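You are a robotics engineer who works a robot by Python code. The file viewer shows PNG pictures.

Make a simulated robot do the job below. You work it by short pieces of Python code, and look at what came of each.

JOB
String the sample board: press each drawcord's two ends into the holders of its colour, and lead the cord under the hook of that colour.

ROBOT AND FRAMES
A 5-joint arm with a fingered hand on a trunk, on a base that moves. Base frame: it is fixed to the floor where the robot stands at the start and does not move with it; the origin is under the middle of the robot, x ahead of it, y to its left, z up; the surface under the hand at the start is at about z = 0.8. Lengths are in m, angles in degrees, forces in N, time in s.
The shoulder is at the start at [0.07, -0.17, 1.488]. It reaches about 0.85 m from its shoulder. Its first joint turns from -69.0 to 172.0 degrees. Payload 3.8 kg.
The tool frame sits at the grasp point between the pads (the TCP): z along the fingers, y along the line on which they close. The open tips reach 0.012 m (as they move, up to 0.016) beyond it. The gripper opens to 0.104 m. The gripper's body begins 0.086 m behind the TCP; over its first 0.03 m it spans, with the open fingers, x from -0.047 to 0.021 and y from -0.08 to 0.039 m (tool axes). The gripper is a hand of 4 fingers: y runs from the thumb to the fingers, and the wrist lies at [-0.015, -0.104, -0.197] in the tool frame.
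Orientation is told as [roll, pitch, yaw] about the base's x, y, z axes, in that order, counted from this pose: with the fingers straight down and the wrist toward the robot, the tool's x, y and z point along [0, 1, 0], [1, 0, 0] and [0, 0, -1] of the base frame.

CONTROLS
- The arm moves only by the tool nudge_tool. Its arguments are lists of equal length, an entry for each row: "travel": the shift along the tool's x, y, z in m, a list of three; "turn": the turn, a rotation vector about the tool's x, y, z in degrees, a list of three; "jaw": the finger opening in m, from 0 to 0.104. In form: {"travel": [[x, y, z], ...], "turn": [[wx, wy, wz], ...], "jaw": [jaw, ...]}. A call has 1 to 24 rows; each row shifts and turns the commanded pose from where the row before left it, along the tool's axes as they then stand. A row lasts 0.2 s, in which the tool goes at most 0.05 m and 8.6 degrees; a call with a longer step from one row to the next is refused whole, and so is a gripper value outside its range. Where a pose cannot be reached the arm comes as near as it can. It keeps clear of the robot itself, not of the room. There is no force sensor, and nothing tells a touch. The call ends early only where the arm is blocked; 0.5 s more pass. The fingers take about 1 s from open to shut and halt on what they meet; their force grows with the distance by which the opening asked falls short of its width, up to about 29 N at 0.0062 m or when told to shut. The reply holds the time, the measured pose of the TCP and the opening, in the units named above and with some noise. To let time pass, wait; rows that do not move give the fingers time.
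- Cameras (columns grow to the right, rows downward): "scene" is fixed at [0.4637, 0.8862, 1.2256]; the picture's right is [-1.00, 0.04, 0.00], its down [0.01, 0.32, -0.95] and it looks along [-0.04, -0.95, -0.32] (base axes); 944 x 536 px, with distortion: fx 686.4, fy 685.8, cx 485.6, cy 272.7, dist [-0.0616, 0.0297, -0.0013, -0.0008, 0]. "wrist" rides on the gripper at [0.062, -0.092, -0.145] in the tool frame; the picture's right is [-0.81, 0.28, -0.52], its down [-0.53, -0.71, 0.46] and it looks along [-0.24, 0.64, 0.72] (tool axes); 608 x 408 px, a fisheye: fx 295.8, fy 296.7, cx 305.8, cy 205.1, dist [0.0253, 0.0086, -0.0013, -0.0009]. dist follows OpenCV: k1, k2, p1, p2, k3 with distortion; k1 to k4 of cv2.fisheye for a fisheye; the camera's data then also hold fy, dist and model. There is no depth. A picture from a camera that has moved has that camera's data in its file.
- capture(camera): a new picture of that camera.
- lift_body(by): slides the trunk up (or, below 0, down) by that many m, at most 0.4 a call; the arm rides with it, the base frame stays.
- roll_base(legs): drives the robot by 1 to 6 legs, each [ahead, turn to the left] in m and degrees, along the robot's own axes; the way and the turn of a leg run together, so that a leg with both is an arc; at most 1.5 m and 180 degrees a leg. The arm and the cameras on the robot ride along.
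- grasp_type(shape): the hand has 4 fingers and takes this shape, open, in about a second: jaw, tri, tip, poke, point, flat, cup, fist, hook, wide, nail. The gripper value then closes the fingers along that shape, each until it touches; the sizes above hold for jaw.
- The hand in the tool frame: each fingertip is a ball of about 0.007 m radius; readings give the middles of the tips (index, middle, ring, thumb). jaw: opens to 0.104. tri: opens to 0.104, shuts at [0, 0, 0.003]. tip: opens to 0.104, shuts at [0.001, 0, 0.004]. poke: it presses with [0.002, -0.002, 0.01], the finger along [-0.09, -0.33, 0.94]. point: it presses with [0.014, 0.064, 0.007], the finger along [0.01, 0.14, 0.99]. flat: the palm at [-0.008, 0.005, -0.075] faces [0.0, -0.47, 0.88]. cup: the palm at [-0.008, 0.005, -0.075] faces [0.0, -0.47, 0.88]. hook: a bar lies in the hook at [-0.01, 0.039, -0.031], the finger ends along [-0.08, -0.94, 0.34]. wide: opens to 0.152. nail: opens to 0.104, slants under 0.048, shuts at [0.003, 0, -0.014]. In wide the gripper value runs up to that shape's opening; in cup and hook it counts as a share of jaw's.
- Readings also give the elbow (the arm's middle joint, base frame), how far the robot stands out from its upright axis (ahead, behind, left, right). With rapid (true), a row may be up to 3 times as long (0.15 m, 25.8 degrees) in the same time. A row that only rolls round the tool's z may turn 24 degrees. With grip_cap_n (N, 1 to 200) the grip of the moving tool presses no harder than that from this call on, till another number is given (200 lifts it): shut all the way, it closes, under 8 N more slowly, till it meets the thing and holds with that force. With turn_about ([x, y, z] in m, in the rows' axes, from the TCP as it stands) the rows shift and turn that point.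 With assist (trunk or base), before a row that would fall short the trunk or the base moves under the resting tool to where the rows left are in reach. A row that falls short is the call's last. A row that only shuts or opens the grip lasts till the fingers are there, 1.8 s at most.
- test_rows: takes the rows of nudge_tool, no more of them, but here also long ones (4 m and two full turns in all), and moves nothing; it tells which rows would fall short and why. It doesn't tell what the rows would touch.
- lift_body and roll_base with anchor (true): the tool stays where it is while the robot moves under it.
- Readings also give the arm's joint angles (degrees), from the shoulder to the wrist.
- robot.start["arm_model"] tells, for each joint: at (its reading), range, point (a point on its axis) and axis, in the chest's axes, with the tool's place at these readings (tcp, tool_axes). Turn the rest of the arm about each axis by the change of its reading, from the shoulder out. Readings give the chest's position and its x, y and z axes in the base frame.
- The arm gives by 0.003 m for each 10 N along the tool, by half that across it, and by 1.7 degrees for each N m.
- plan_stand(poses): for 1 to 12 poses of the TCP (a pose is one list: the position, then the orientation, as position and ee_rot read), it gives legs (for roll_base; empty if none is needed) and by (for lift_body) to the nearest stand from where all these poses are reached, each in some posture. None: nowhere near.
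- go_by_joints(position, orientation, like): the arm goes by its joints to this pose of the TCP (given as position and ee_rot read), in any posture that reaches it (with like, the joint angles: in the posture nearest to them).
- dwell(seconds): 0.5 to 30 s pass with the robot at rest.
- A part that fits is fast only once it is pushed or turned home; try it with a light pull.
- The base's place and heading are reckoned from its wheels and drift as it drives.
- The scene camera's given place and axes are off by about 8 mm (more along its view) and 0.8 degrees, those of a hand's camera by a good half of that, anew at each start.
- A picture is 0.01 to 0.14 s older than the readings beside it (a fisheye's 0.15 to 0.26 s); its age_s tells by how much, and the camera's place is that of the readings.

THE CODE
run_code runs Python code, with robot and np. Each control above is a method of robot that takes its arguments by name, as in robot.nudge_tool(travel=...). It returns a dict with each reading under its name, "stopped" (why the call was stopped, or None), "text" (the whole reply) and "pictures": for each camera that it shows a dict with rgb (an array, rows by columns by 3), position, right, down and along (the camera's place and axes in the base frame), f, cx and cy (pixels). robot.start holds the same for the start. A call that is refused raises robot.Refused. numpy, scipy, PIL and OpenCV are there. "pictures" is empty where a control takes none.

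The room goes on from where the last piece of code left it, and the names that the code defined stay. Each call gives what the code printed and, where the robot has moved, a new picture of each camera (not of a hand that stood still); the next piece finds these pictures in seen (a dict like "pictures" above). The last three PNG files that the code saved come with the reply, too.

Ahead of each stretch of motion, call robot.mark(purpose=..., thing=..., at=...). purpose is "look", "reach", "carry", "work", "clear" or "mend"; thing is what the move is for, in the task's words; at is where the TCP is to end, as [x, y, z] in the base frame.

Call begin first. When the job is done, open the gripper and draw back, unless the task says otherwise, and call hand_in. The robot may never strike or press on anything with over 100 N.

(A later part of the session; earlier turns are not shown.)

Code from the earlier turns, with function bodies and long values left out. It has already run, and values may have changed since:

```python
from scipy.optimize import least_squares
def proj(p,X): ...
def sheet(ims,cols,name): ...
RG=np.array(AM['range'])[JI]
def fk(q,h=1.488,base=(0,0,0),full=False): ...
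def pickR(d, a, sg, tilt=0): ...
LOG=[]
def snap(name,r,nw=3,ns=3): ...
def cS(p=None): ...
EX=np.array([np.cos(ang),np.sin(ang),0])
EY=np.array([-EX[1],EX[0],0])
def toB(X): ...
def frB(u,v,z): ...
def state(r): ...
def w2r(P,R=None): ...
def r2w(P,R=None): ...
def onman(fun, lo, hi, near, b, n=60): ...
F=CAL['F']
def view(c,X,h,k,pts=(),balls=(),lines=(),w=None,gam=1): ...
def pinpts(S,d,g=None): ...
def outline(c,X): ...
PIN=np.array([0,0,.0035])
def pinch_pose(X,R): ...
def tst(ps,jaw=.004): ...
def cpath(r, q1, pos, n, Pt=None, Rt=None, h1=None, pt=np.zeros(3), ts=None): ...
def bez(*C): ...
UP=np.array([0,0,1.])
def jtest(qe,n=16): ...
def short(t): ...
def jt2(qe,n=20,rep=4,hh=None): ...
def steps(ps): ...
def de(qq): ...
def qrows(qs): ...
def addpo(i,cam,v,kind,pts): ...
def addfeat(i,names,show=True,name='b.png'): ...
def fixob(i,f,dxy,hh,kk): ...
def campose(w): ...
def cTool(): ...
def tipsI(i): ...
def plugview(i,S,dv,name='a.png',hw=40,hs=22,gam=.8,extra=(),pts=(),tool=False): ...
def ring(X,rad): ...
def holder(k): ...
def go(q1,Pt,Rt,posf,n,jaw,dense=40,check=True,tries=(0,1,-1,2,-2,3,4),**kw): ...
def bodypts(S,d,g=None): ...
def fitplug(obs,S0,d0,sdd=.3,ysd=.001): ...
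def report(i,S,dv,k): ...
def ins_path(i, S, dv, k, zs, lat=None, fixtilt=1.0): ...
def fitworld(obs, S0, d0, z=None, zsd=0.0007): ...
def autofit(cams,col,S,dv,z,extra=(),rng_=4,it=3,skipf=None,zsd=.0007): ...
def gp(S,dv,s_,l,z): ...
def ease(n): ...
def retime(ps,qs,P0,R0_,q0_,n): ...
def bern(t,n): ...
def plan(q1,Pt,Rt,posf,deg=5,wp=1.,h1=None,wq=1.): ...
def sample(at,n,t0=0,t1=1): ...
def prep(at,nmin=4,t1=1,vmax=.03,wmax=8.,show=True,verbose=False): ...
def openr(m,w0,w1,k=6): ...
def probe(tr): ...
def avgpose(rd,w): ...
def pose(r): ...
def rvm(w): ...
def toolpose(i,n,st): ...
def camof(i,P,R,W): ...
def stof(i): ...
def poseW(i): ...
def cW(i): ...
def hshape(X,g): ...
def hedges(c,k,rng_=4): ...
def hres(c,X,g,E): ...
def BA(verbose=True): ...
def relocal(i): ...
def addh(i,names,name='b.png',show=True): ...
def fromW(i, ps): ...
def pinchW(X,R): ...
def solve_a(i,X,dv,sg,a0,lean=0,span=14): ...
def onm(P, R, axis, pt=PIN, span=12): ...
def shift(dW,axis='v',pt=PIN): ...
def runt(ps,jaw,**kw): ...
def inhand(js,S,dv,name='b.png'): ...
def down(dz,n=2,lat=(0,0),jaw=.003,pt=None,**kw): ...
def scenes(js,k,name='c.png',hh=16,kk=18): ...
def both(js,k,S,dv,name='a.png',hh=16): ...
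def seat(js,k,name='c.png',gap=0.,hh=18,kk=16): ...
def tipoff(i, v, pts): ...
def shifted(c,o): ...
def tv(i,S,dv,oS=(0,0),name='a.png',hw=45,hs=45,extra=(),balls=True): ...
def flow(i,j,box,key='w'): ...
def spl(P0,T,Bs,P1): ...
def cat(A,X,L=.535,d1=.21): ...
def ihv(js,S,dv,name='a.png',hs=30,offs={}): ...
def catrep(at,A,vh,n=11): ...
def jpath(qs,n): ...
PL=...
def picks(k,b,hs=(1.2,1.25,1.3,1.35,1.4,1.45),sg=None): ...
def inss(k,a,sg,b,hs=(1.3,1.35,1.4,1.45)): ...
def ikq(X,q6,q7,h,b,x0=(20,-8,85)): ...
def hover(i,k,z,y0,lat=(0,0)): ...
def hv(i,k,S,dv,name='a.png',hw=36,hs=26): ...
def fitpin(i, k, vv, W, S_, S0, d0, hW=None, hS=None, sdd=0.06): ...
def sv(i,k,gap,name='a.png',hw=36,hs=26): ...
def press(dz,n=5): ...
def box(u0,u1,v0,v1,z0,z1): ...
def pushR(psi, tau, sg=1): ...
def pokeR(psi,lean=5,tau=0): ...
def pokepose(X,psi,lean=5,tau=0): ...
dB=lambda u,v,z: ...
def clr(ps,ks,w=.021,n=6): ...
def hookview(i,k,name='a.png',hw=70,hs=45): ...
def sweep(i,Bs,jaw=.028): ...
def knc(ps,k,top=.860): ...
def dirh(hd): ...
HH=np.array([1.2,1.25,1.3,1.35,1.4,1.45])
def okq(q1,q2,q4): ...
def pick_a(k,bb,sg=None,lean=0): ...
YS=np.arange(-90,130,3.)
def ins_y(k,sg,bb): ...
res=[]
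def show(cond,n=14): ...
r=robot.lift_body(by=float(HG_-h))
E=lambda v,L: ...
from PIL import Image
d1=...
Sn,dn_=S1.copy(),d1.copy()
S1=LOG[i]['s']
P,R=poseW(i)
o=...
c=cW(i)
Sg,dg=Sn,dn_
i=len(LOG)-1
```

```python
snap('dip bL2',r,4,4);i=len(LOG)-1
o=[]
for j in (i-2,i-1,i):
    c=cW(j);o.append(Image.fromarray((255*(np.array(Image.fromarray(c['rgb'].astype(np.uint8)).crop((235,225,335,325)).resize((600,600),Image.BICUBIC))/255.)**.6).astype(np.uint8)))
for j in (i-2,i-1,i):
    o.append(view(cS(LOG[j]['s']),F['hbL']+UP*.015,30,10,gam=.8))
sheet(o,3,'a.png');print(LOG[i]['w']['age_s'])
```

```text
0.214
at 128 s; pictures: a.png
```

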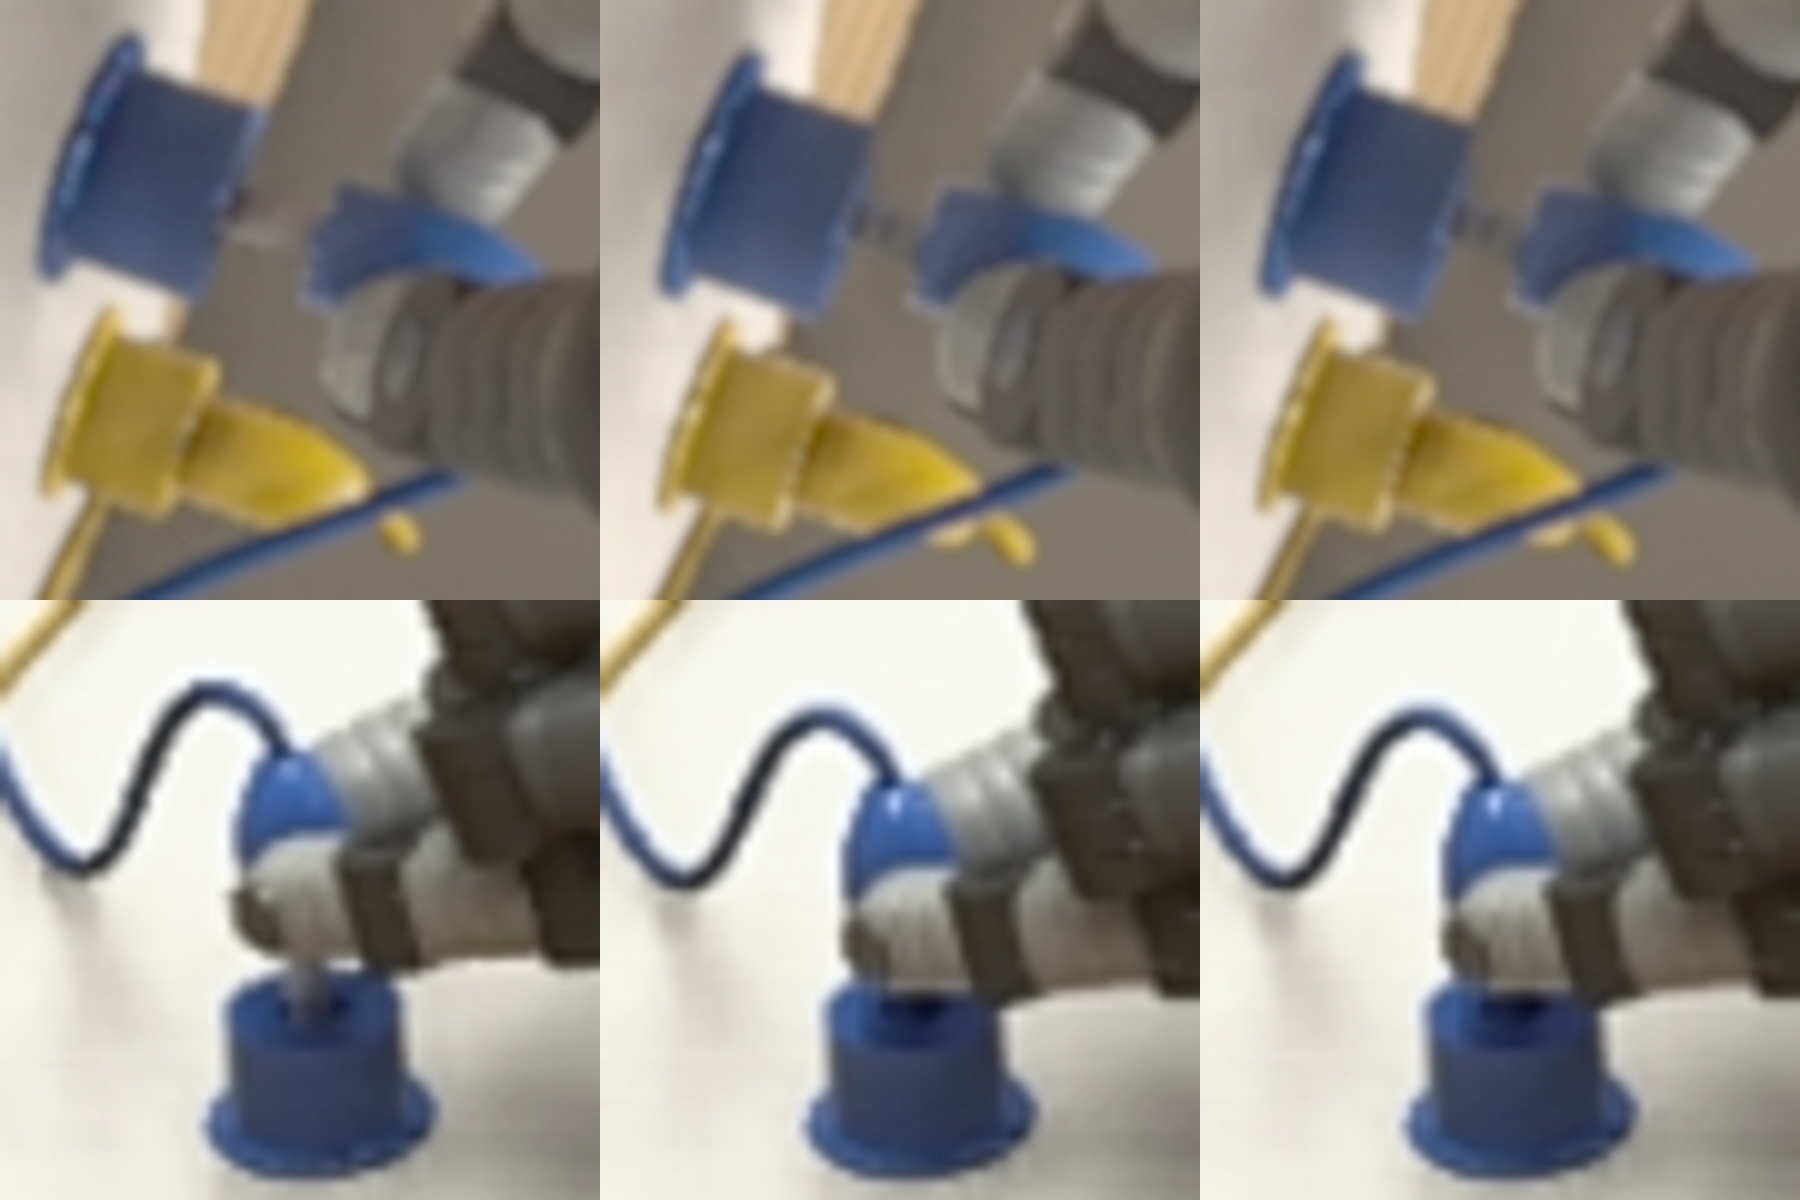

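```python
def wv(js,k,name='a.png'):
    o=[]
    for j in js:
        c=cW(j);u=np.round(proj(c,F['h'+k]+UP*.008)).astype(int) if j==js[0] else u
        o.append(Image.fromarray((255*(np.array(Image.fromarray(c['rgb'].astype(np.uint8)).crop((u[0]-40,u[1]-40,u[0]+40,u[1]+40)).resize((640,640),Image.BICUBIC))/255.)**.6).astype(np.uint8)))
    for j in js:o.append(view(cS(LOG[j]['s']),F['h'+k]+UP*.012,26,12,gam=.8))
    sheet(o,len(js),name)
    for j in js:
        P,R=poseW(j);e=P+R@PIN-F['h'+k];print(j,'pinch-hole',np.round([e@EX*1e3,e@EY*1e3,e[2]*1e3],1),LOG[j]['r']['fingertips'][0],LOG[j]['r']['fingertips'][3])
down(.006,n=3,lat=(.0004,-.0015),jaw=0.,grip_cap_n=21)
snap('dip bL3',r,4,4);i=len(LOG)-1
wv([i-1,i],'bL')
```

```text
turns [-0.  -0.1 -0. ]
t 129.1 stopped None P [0.5368 0.1523 0.8458] B [-0.0078  0.193   0.8458] e [-68.1, -0.3, 83.2] w 0.0038 q [ -7.1  -8.   90.7 -10.9 -84.4] h 1.3309
["joints allow a turn about the tool's z of: [0.0, -20.0]"]
  err mm [-0.9  1.5  3.1] deg [ 0.18 -0.33  0.06]
70 pinch-hole [-3.8  3.3 17.4] [0.0007, 0.0085, 0.0038] [-0.0005, -0.0128, 0.003]
71 pinch-hole [-4.5  3.2 14.5] [0.0015, 0.0089, 0.0052] [-0.0005, -0.0116, 0.0021]
at 129 s; pictures: scene, wrist, a.png
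```

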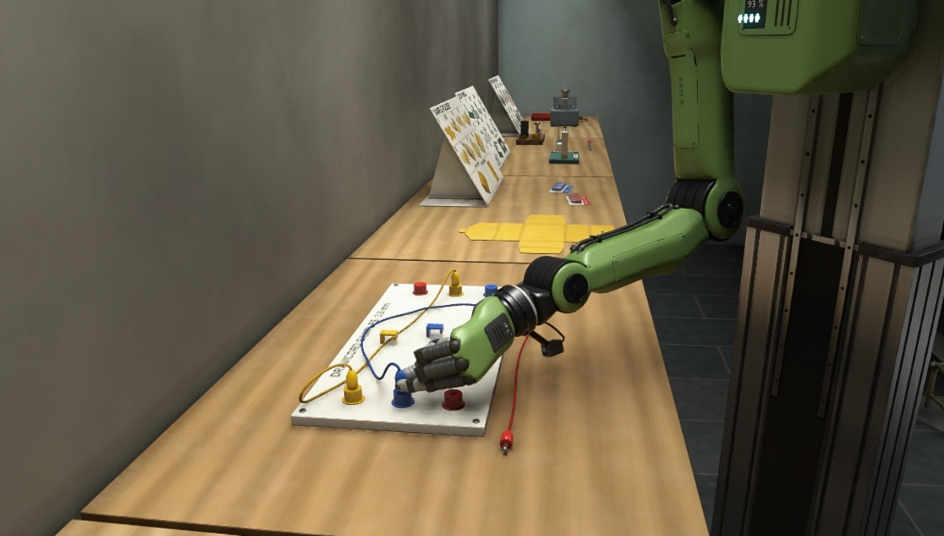

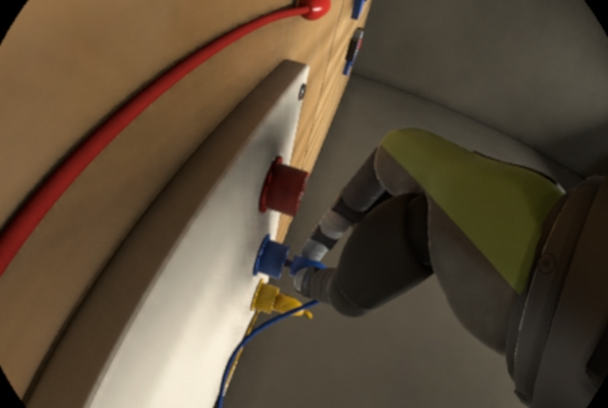

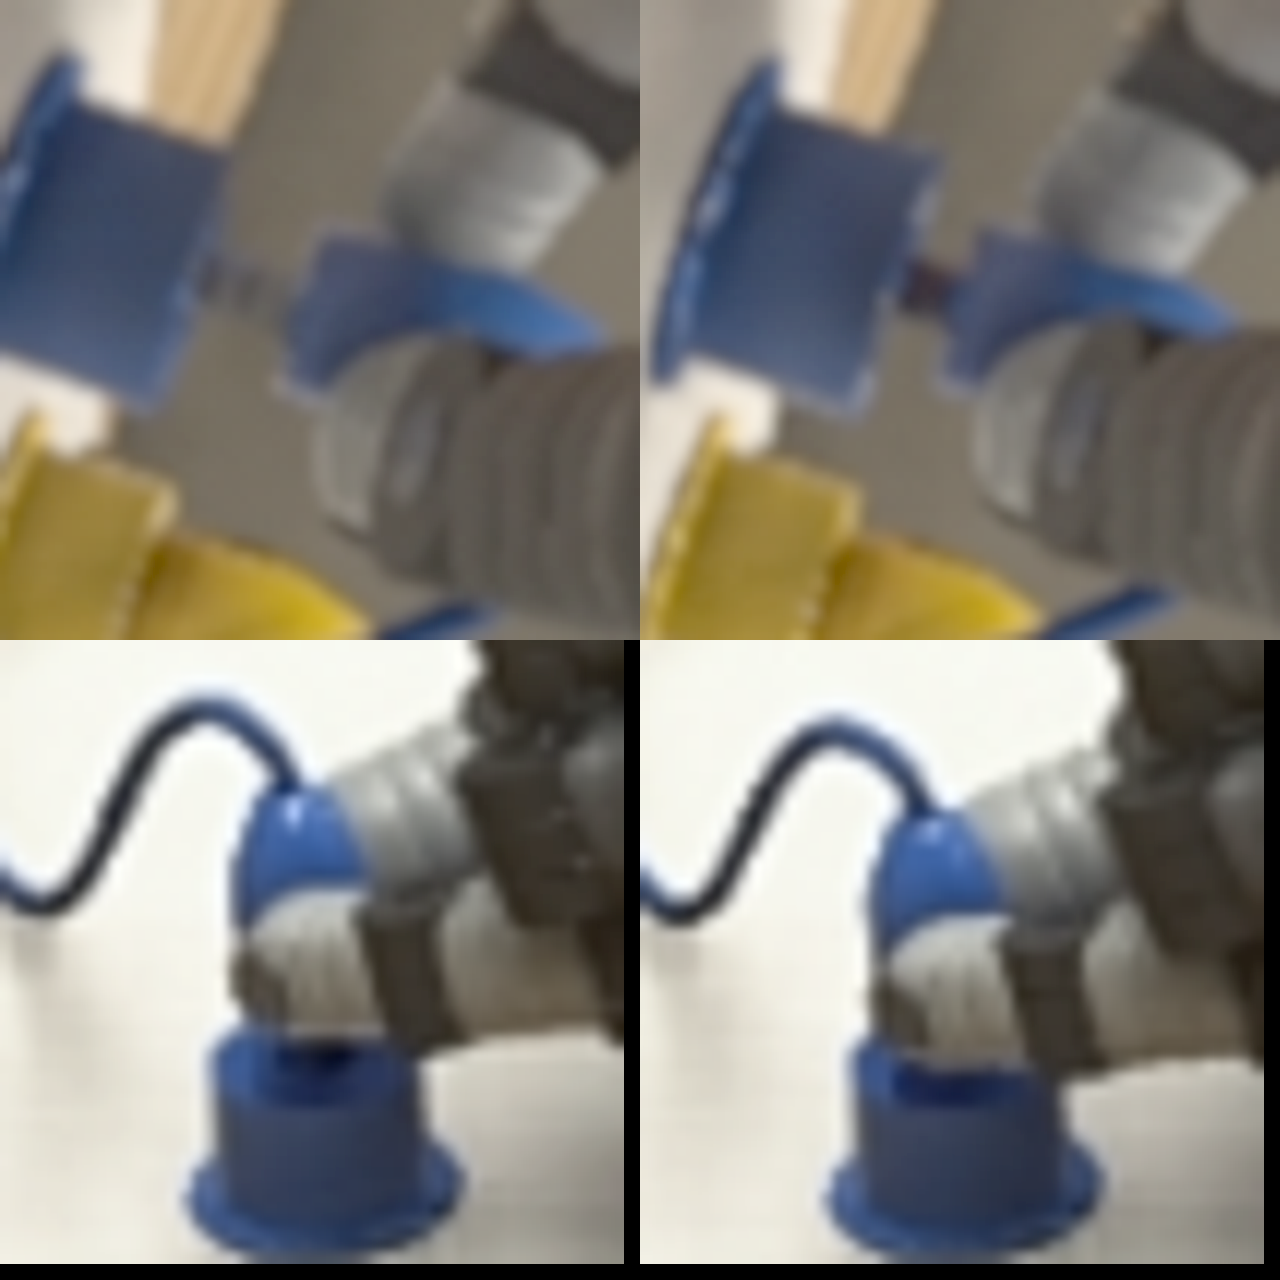

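```python
down(.008,n=4,lat=(.0004,-.0015),jaw=0.)
snap('press bL',r,4,4);i=len(LOG)-1
wv([i-1,i],'bL')
```

```text
turns [-0. -0. -0. -0.]
t 130.2 stopped None P [0.5371 0.1509 0.841 ] B [-0.0073  0.1916  0.841 ] e [-68.2, -0.5, 82.9] w 0.004 q [ -6.9  -7.6  89.4  -9.6 -83.9] h 1.3304
["joints allow a turn about the tool's z of: [0.0, -20.0]"]
  err mm [0.1 0.1 3.2] deg [ 0.13 -0.15 -0.13]
71 pinch-hole [-4.5  3.2 14.5] [0.0015, 0.0089, 0.0052] [-0.0005, -0.0116, 0.0021]
72 pinch-hole [-4.   1.8  9.7] [0.0015, 0.0089, 0.0052] [-0.0005, -0.0116, 0.0021]
at 130 s; pictures: scene, wrist, a.png
```

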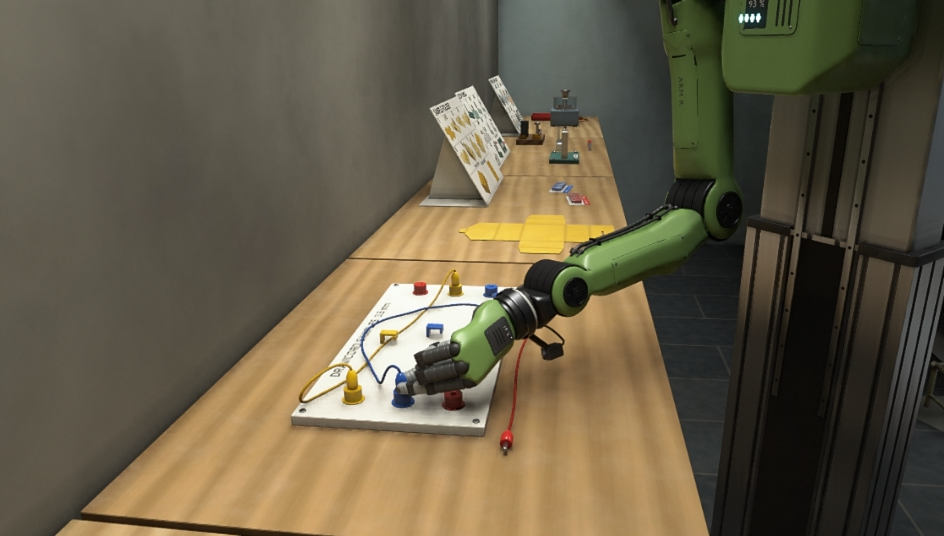

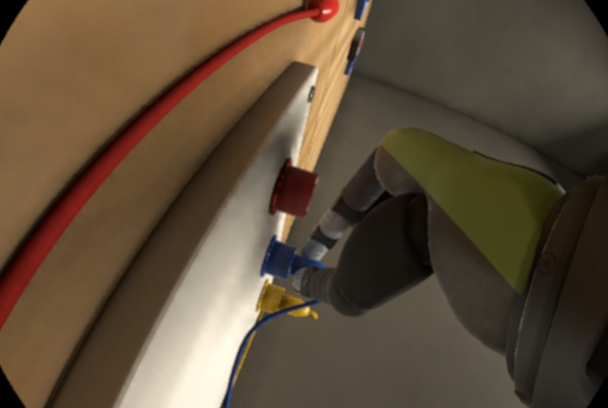

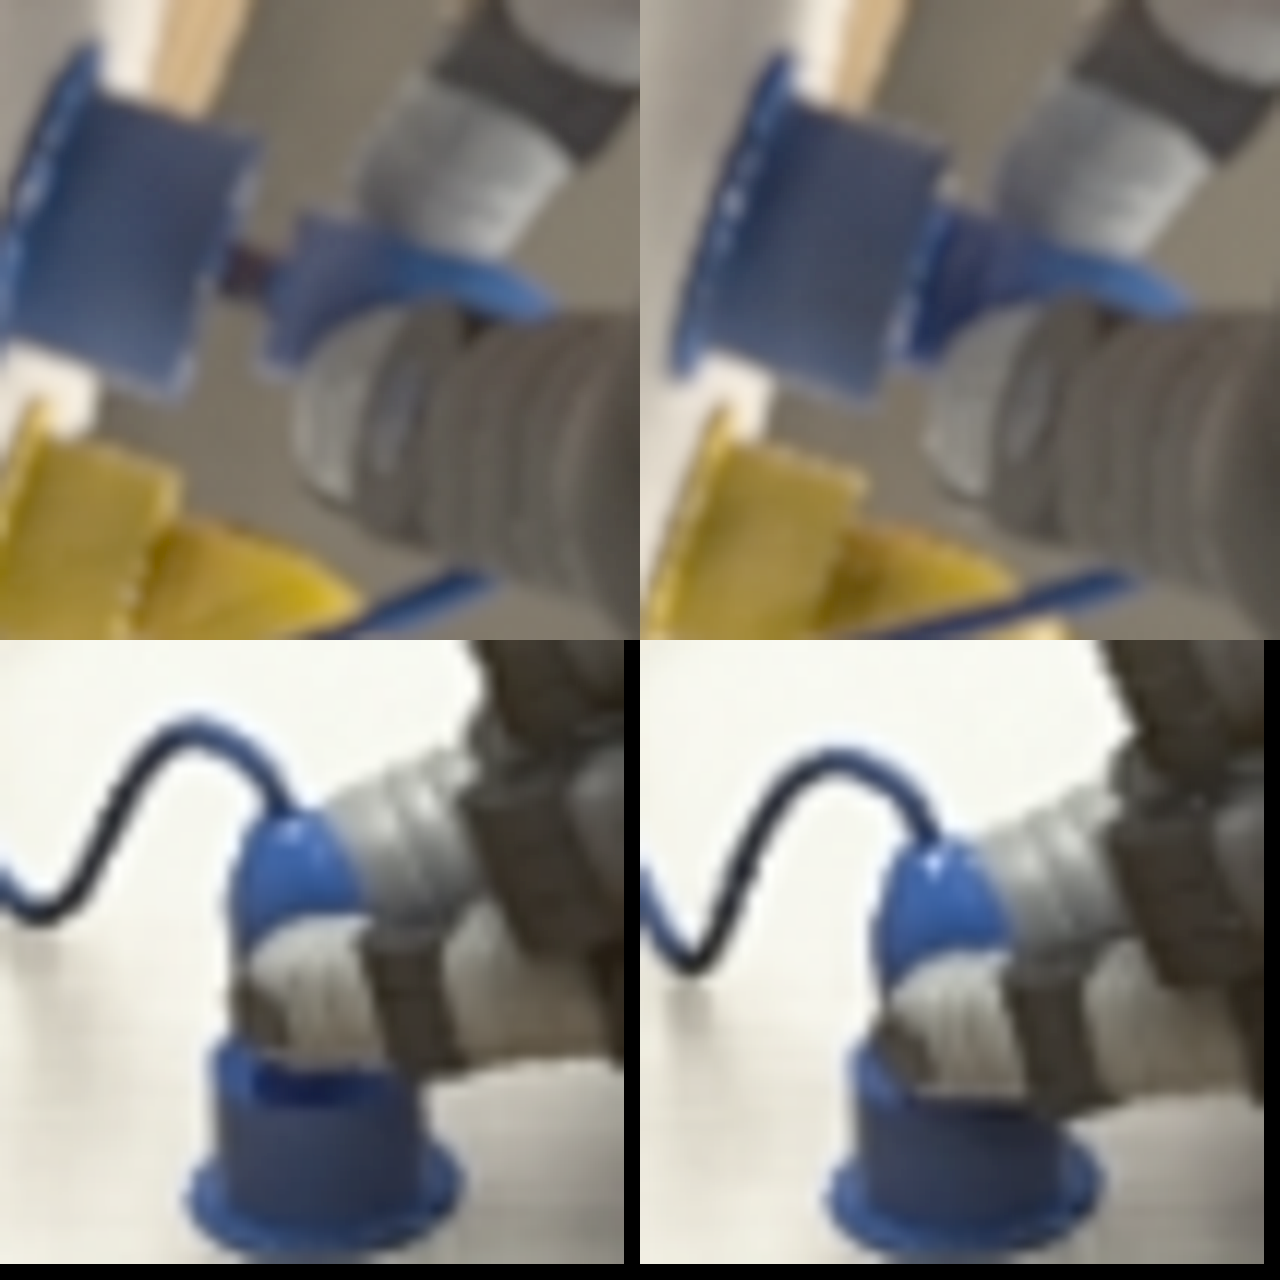

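```python
down(.0025,n=2,lat=(0,-.0003),jaw=0.)
snap('press bL2',r,4,4);i=len(LOG)-1
wv([i-1,i],'bL')
```

```text
turns [-0. -0.]
t 130.8 stopped None P [0.5366 0.1508 0.8393] B [-0.0078  0.1915  0.8393] e [-68.3, -0.5, 83.0] w 0.0038 q [ -6.9  -7.6  89.   -9.1 -83.9] h 1.3304
["joints allow a turn about the tool's z of: [0.0, -20.0]"]
  err mm [-0.5  0.2  0.8] deg [ 0.07 -0.09  0.03]
72 pinch-hole [-4.   1.8  9.7] [0.0015, 0.0089, 0.0052] [-0.0005, -0.0116, 0.0021]
73 pinch-hole [-4.5  1.6  8. ] [0.0015, 0.0089, 0.0052] [-0.0019, -0.0123, 0.0019]
at 131 s; pictures: scene, wrist, a.png
```

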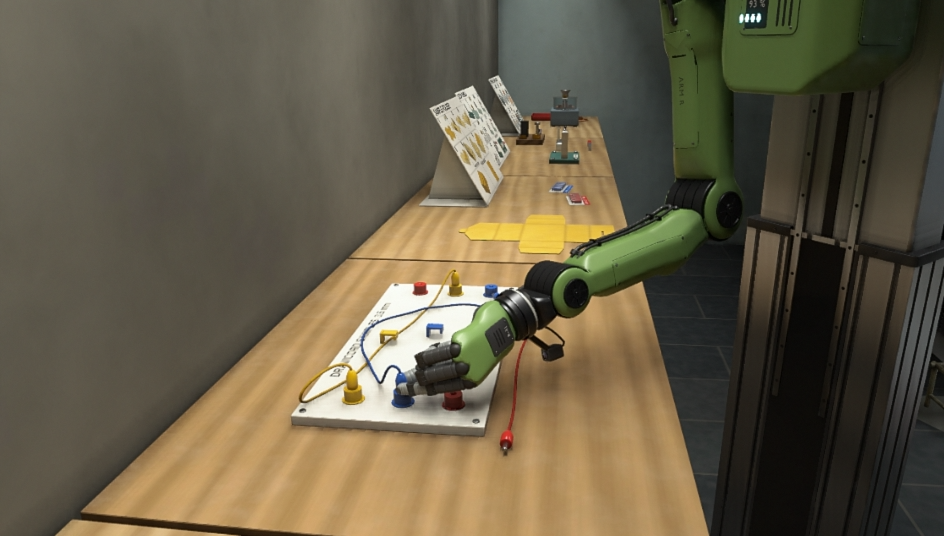

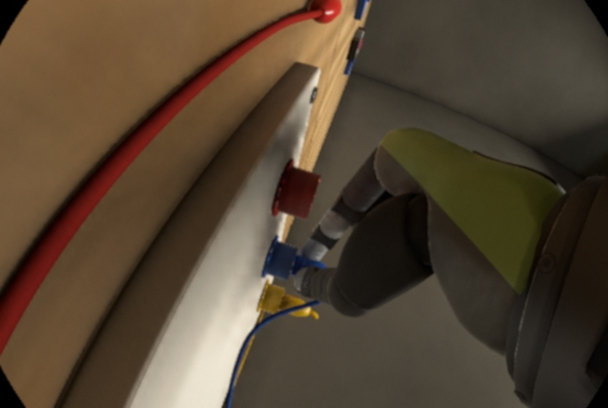

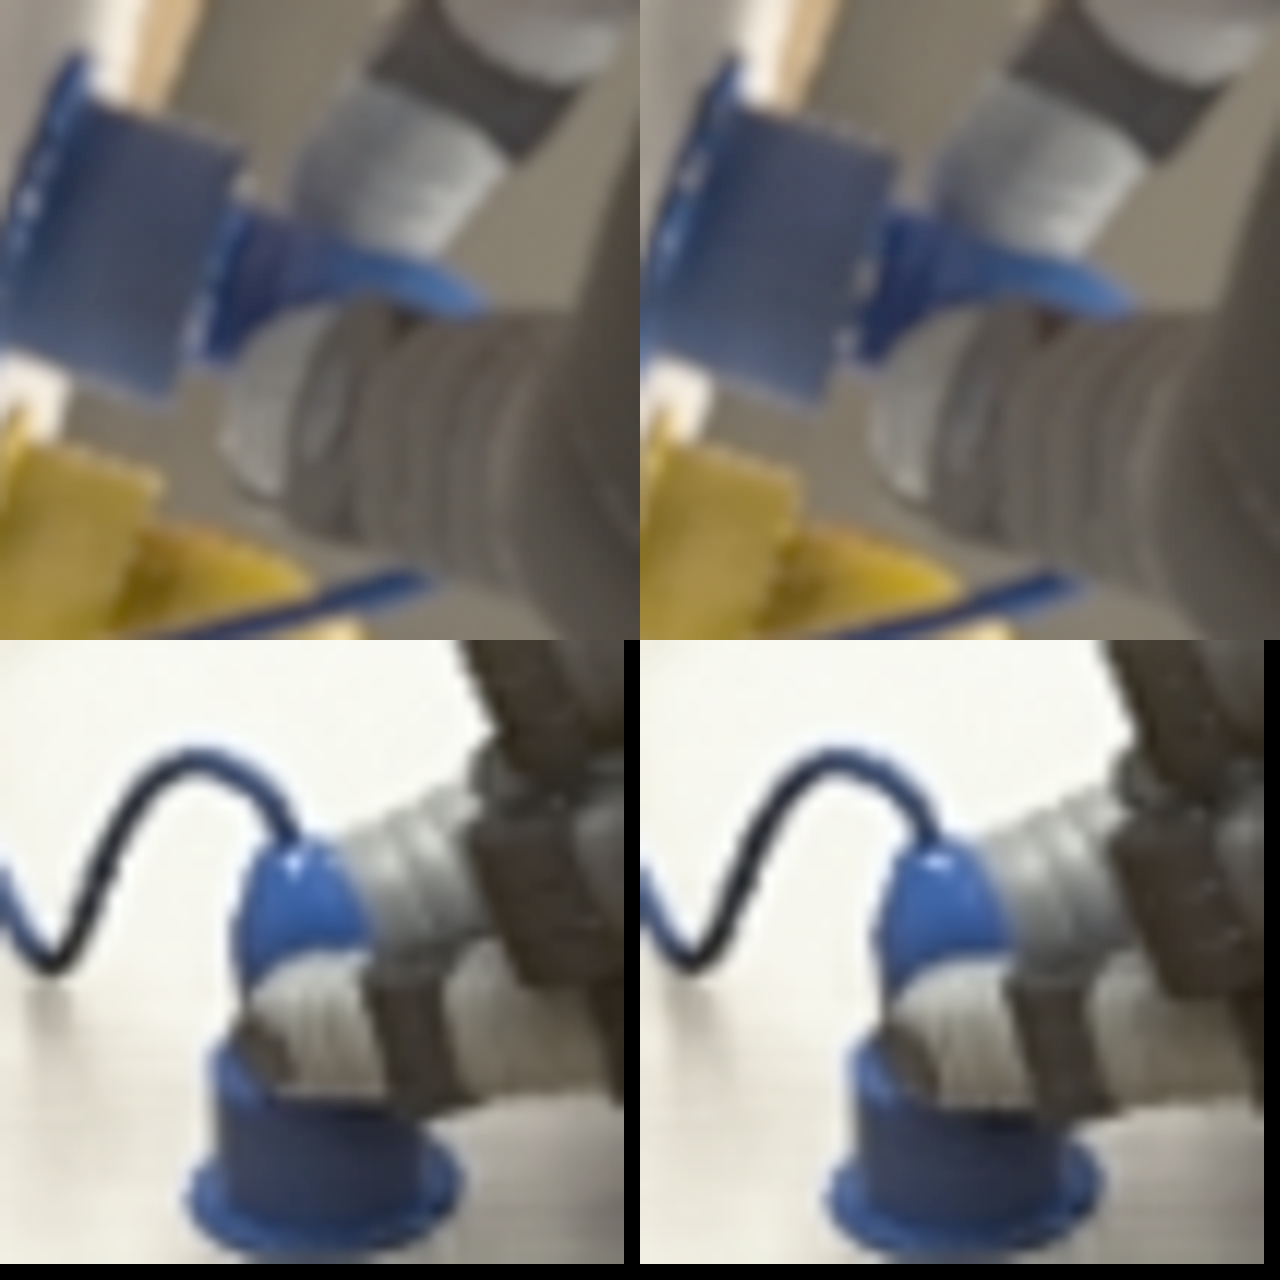

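```python
q,h,b=state(r);P0,R0r=pose(r)
print(HH,YS,RG)
for hh in (1.2,1.25,1.33):
  for k in ['f','rR','rL']: print(k,hh,picks(k,b,hs=(hh,)))
print(res[0])
```

```text
[1.2  1.25 1.3  1.35 1.4  1.45] [-90. -87. -84. -81. -78. -75. -72. -69. -66. -63. -60. -57. -54. -51. -48. -45. -42. -39. -36. -33. -30. -27. -24. -21. -18. -15. -12.  -9.  -6.  -3.   0.
   3.   6.   9.  12.  15.  18.  21.  24.  27.  30.  33.  36.  39.  42.  45.  48.  51.  54.  57.  60.  63.  66.  69.  72.  75.  78.  81.  84.  87.  90.  93.
  96.  99. 102. 105. 108. 111. 114. 117. 120. 123. 126. 129.] [[ -66.  170.]
 [ -23.  147.]
 [   2.  144.]
 [-115.  115.]
 [-172.  172.]]
f 1.2 
rR 1.2 
rL 1.2 
f 1.25 
rR 1.25 
rL 1.25 
f 1.33 
rR 1.33 
rL 1.33 
(0, np.float64(-0.2), -50, {'f': None, 'bL': None, 'rR': None, 'rL': None, 'ibR': False, 'irR': False, 'ibL': False, 'irL': False})
at 131 s; pictures: none, as the robot has not moved
```

```python
def bpos(du,dv_,hd):
    X=du*EX+dv_*EY;return (X[0],X[1],hd)
for du,dv_,hd in [(-.17,.05,27),(-.2,0,27),(-.15,.05,30),(-.2,-.1,31),(-.15,-.12,31),(-.2,-.17,31)]:
    bb=bpos(du,dv_,hd);print(du,dv_,hd)
    for k in ['f','rR','rL']: print('   ',k,picks(k,bb,hs=(1.15,1.2,1.25,1.3,1.35,1.4)))
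    for k,sg in [('bR',-1),('rR',-1),('rL',1)]: print('   ins',k,inss(k,57,sg,bb,hs=(1.2,1.3,1.4)))
```

```text
-0.17 0.05 27
    f h1.15 a42[-26 68 128 -77] h1.20 a48[-26 61 121 -68] h1.25 a53[-24 54 114 -59] h1.30 a57[-22 47 105 -51] h1.35 a59[-19 41 95 -43] h1.40 a61[-15 35 84 -34]
    rR h1.25 a48[-40 66 109 -79] h1.30 a58[-39 61 102 -64] h1.35 a68[-37 56 92 -48] h1.40 a73[-30 48 80 -36]
    rL h1.30 a55[7 0 89 -46] h1.35 a55[8 0 78 -36] h1.40 a55[10 0 64 -25]
   ins bR h1.20 y95[-36  76  64  50] h1.30 y74[-29  58  66  30] h1.40 y59[-16  41  51  26]
   ins rR h1.20 y57[-23  70  72   7] h1.30 y45[-9 50 62 -1]
   ins rL h1.30 y-17[  7   2  90 -33] h1.40 y-16[ 10   2  65 -11]
-0.2 0 27
    f h1.20 a49[-9 45 116 -72] h1.25 a53[-10 41 108 -64] h1.30 a57[-10 38 100 -55] h1.35 a59[-8 33 90 -46] h1.40 a62[-5 30 78 -37]
    rR h1.20 a45[-24 60 113 -92] h1.25 a52[-25 56 107 -81] h1.30 a59[-25 52 100 -69] h1.35 a66[-24 48 91 -56] h1.40 a72[-21 43 79 -43]
    rL h1.30 a52[15 -2 76 -40] h1.35 a52[17 -2 63 -29] h1.40 a53[22 -2 45 -17]
   ins bR h1.20 y86[-32  75  75  32] h1.30 y66[-24  54  75  12] h1.40 y55[-10  38  55  16]
   ins rR h1.20 y35[ -8  57  85 -32] h1.30 y40[  1  44  62 -10]
   ins rL h1.30 y-15[ 16   0  78 -29] h1.40 y-15[21  0 49 -6]
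-0.15 0.05 30
    f h1.25 a59[-40 71 117 -55] h1.30 a61[-32 56 108 -48] h1.35 a63[-27 47 99 -41] h1.40 a64[-22 39 87 -33]
    rR h1.25 a46[-50 70 112 -82]
    rL h1.30 a54[2 2 94 -46] h1.35 a54[3 2 83 -36] h1.40 a53[5 2 69 -24]
   ins bR h1.20 y104[-38  76  58  62] h1.30 y83[-33  60  60  42] h1.40 y65[-20  43  47  34]
   ins rR h1.20 y72[-27  72  61  30] h1.30 y55[-16  55  58  14] h1.40 y45[ 4 39 28 22]
   ins rL h1.30 y-15[  2   5  95 -33] h1.40 y-14[  5   4  72 -12]
-0.2 -0.1 31
    f h1.25 a60[-1 32 107 -71] h1.30 a63[-2 30 99 -62] h1.35 a65[-1 27 89 -53] h1.40 a68[0 24 78 -43]
    rR h1.20 a54[-16 51 118 -99] h1.25 a60[-19 49 112 -88] h1.30 a67[-21 46 105 -75] h1.35 a73[-21 42 96 -62]
    rL h1.30 a41[24 -4 57 -23] h1.35 a41[29 -4 37 -8]
   ins bR h1.20 y86[-31  73  87  16] h1.30 y66[-21  49  84  -2] h1.40 y60[-9 34 61  9]
   ins rR h1.20 y40[ -3  51  88 -37] h1.30 y46[  3  40  66 -14]
   ins rL h1.30 y-9[ 25  -3  63 -24]
-0.15 -0.12 31
    f h1.25 a65[-5 29 115 -75] h1.30 a67[-6 26 107 -66] h1.35 a70[-7 24 98 -56] h1.40 a72[-5 22 87 -46]
    rR h1.20 a59[-22 50 128 -102] h1.25 a66[-26 49 122 -89] h1.30 a74[-30 47 114 -73]
    rL 
   ins bR h1.20 y97[-35  75  90  22] h1.30 y74[-27  49  90   1] h1.40 y65[-16  32  70   8]
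   ins rR h1.20 y50[-13  55  97 -32] h1.30 y53[ -6  41  77 -14] h1.40 y52[ 6 31 45  7]
   ins rL h1.30 y-5[ 21  -7  70 -27] h1.40 y-6[28 -6 36 -1]
-0.2 -0.17 31
    f h1.30 a69[6 21 94 -65] h1.35 a71[6 20 85 -55] h1.40 a72[8 18 74 -45]
    rR h1.25 a70[-12 41 113 -88] h1.30 a75[-14 39 106 -76]
    rL 
   ins bR h1.20 y62[-19  55 108 -29] h1.30 y61[-13  38  90 -16] h1.40 y60[-4 27 64  2]
   ins rR h1.30 y48[  9  33  66 -18]
   ins rL h1.30 y-5[ 37  -6  43 -16]
at 131 s; pictures: none, as the robot has not moved
```

```python
q,h,b=state(r);P0,R0r=pose(r)
bb=bpos(-.19,.02,27)
X,d,s_=PL['f'];o=onman(lambda a:(*pinch_pose(X,pickR(d,a,s_)),1.3),40,80,56,bb);print(o[0],o[3])
q1=np.array([-12,10,112,-52,-30.]);Pt,Rt=fk(q1,h,b);print(toB(r2w(Pt)),Rt[:,2])
ps1=shift([UP*.005+EY*.0006,UP*.0095+EY*.001,UP*.0105+EY*.001,UP*.011+EY*.001,UP*.012+EY*.001],pt=PIN)
posf=spl(P0,[.25,.6],[(-0.030,0.190,0.868),(-0.035,0.150,0.92)],Pt)
at=plan(q1,Pt,Rt,posf,deg=6)
for t in np.linspace(0,1,11):
    P,R,qq=at(t);Pw,Rw=r2w(P,R);print(round(t,2),toB(Pw).round(3),qq.round(),'idx',toB(Pw+Rw@[0,.021,.004]).round(3),'thumb',toB(Pw+Rw@[0,-.021,.004]).round(3),'cam',toB(Pw+Rw@[.062,-.092,-.145]).round(3))
```

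```text
56.772130190023965 [-13.7606  40.9828 102.4109 -54.5169  11.4533]
[-0.0118  0.0587  0.8432] [ 0.4492 -0.2496 -0.8579]
turns [0. 0. 0. 0. 0.]
0.0 [-0.008  0.191  0.839] [ -7.  -8.  89.  -9. -84.] idx [-0.005  0.213  0.838] thumb [-0.003  0.171  0.838] cam [-0.161  0.092  0.834]
0.1 [-0.017  0.193  0.848] [ -8.  -9.  94. -15. -78.] idx [-0.014  0.214  0.848] thumb [-0.013  0.172  0.844] cam [-0.174  0.098  0.852]
0.2 [-0.027  0.192  0.86 ] [ -9.  -9.  99. -20. -71.] idx [-0.023  0.213  0.861] thumb [-0.024  0.171  0.855] cam [-0.186  0.103  0.874]
0.3 [-0.033  0.187  0.878] [-10. -10. 104. -25. -65.] idx [-0.028  0.208  0.88 ] thumb [-0.032  0.167  0.871] cam [-0.194  0.103  0.898]
0.4 [-0.036  0.179  0.897] [-11.  -9. 110. -29. -60.] idx [-0.03   0.199  0.9  ] thumb [-0.036  0.159  0.889] cam [-0.199  0.099  0.922]
0.5 [-0.036  0.166  0.912] [-12.  -8. 114. -34. -55.] idx [-0.03   0.186  0.915] thumb [-0.037  0.146  0.903] cam [-0.2    0.09   0.942]
0.6 [-0.035  0.15   0.919] [-13.  -5. 118. -38. -49.] idx [-0.027  0.17   0.922] thumb [-0.036  0.13   0.91 ] cam [-0.198  0.077  0.955]
0.7 [-0.031  0.131  0.914] [-13.  -1. 119. -42. -45.] idx [-0.023  0.15   0.917] thumb [-0.034  0.111  0.906] cam [-0.194  0.062  0.959]
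0.8 [-0.026  0.108  0.897] [-13.   3. 119. -45. -40.] idx [-0.018  0.128  0.899] thumb [-0.029  0.089  0.89 ] cam [-0.187  0.046  0.955]
0.9 [-0.019  0.083  0.872] [-13.   7. 116. -49. -35.] idx [-0.01   0.102  0.871] thumb [-0.024  0.063  0.866] cam [-0.178  0.031  0.945]
1.0 [-0.012  0.059  0.843] [-12.  10. 112. -52. -30.] idx [-0.002  0.077  0.841] thumb [-0.018  0.039  0.839] cam [-0.167  0.021  0.932]
at 131 s; pictures: none, as the robot has not moved
```

```python
def qfor(X,q6,q7,h,b,q0):
    s=least_squares(lambda x:(fk(np.r_[x,q6,q7],h,b)[0]-X)*1e3,q0[:3]);return np.r_[s.x,q6,q7]
q1=qfor(w2r(frB(0.0,0.10,0.97)),-55,-35,h,b,q);Pt,Rt=fk(q1,h,b);print(q1)
posf=spl(P0,[.25,.55],[(-0.028,0.189,0.868),(-0.028,0.160,0.925)],Pt)
at=plan(q1,Pt,Rt,posf,deg=6)
for t in np.linspace(0,1,11):
    P,R,qq=at(t);Pw,Rw=r2w(P,R);print(round(t,2),toB(Pw).round(3),qq.round(),'idx',toB(Pw+Rw@[0,.021,.004]).round(3),'thumb',toB(Pw+Rw@[0,-.021,.004]).round(3),'cam',toB(Pw+Rw@[.062,-.092,-.145]).round(3))
ps=prep(at,nmin=7,vmax=.03)
```

```text
[ -9.3677   8.5107 127.5841 -55.     -35.    ]
0.0 [-0.008  0.191  0.839] [ -7.  -8.  89.  -9. -84.] idx [-0.005  0.213  0.838] thumb [-0.003  0.171  0.838] cam [-0.161  0.092  0.834]
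0.1 [-0.017  0.192  0.848] [ -8.  -9.  94. -14. -79.] idx [-0.014  0.214  0.848] thumb [-0.013  0.172  0.845] cam [-0.173  0.097  0.852]
0.2 [-0.025  0.191  0.861] [ -9.  -9.  99. -19. -73.] idx [-0.021  0.212  0.861] thumb [-0.022  0.17   0.856] cam [-0.183  0.1    0.872]
0.3 [-0.03   0.186  0.877] [-10. -10. 104. -24. -68.] idx [-0.025  0.207  0.879] thumb [-0.028  0.165  0.871] cam [-0.19   0.099  0.894]
0.4 [-0.031  0.177  0.896] [-11.  -9. 109. -29. -64.] idx [-0.026  0.198  0.898] thumb [-0.03   0.157  0.889] cam [-0.193  0.095  0.917]
0.5 [-0.029  0.166  0.915] [-12.  -7. 114. -33. -59.] idx [-0.023  0.187  0.918] thumb [-0.029  0.146  0.907] cam [-0.192  0.087  0.939]
0.6 [-0.026  0.154  0.933] [-12.  -5. 118. -37. -54.] idx [-0.019  0.174  0.936] thumb [-0.026  0.134  0.924] cam [-0.19   0.078  0.959]
0.7 [-0.021  0.141  0.946] [-12.  -2. 122. -42. -49.] idx [-0.014  0.161  0.949] thumb [-0.022  0.121  0.938] cam [-0.185  0.067  0.976]
0.8 [-0.015  0.127  0.956] [-11.   1. 124. -46. -45.] idx [-0.007  0.147  0.959] thumb [-0.016  0.108  0.947] cam [-0.18   0.057  0.991]
0.9 [-0.007  0.114  0.963] [-10.   5. 126. -50. -40.] idx [0.001 0.133 0.966] thumb [-0.01   0.094  0.955] cam [-0.173  0.048  1.004]
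1.0 [0.   0.1  0.97] [ -9.   9. 128. -55. -35.] idx [0.009 0.119 0.972] thumb [-0.003  0.08   0.962] cam [-0.166  0.04   1.017]
rows 10 (np.float64(0.0285), np.float64(6.27)) q range [-12.  -9.  91. -55. -82.] [ -7.   9. 128. -11. -35.]
max u [-0.056 -0.01   0.012 -0.007  0.006 -0.009 -0.028 -0.165 -0.152  0.019] 
min z [0.869 0.852 0.842 0.84  0.862 0.908 0.921 0.84  0.931 0.884]
at 131 s; pictures: scene, wrist
```

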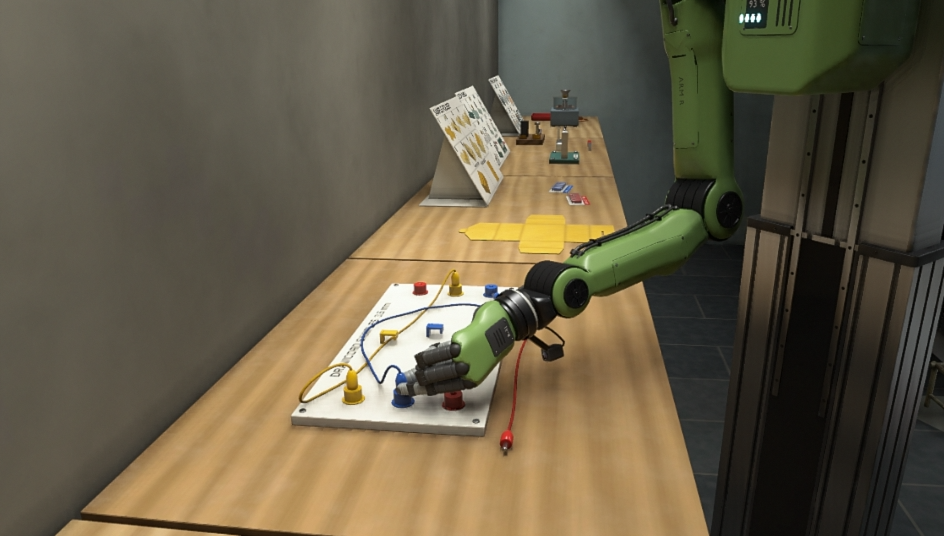

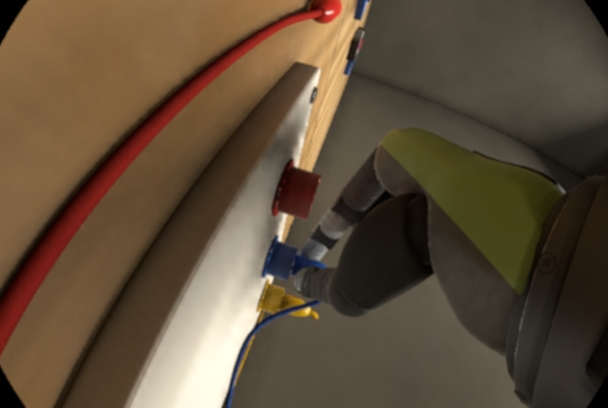

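```python
robot.mark(purpose='clear',thing='blue drawcord, left end',at=[float(x) for x in Pt])
runt(ps1,[0,0,.028,.028,.028])
snap('open bL',r,2,3)
q,h,b=state(r);P0,R0r=pose(r)
posf=spl(P0,[.25,.55],[(-0.026,0.186,0.870),(-0.026,0.152,0.925)],Pt)
at=plan(q1,Pt,Rt,posf,deg=6);ps=prep(at,nmin=7,vmax=.03)
if r['opening' if 'opening' in r else [k for k in r if 'open' in k or 'width' in k][0]]>.022:
    runt(ps,.028);snap('clear bL',r,3,5);i=len(LOG)-1
    seat([i-1,i],'bL','a.png')
    c=cS(LOG[i]['s']);view(c,frB(0,0,.82),110,7,w=135).save('b.png')
```

```text
t 132.8 stopped None P [0.5377 0.1498 0.8425] B [-0.0065  0.1907  0.8425] e [-67.3, 0.1, 83.0] w 0.0295 q [ -7.1  -7.6  90.6 -11.5 -83.9] h 1.3308
["joints allow a turn about the tool's z of: [0.0, -20.0]"]
  err mm [ 1.  -1.9 -8.8] deg [-0.49  0.98  0.06]
rows 10 (np.float64(0.0276), np.float64(5.97)) q range [-12.  -9.  92. -55. -82.] [ -7.   9. 128. -13. -35.]
max u [-0.056 -0.01   0.012 -0.005  0.006 -0.009 -0.028 -0.163 -0.152  0.019] 
min z [0.873 0.855 0.845 0.843 0.864 0.911 0.925 0.847 0.938 0.887]
t 135.2 stopped None P [0.5278 0.0592 0.9699] B [-0.0008  0.0997  0.9699] e [-40.3, -14.0, 63.3] w 0.0295 q [-10.2   8.3 128.2 -54.7 -35.3] h 1.3308
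["joints allow a turn about the tool's z of: [0.0, 0.0]"]
  err mm [-0.9 -0.1 -0.1] deg [ 0.01 -0.1   0.21]
at 135 s; pictures: scene, wrist, a.png, b.png
```

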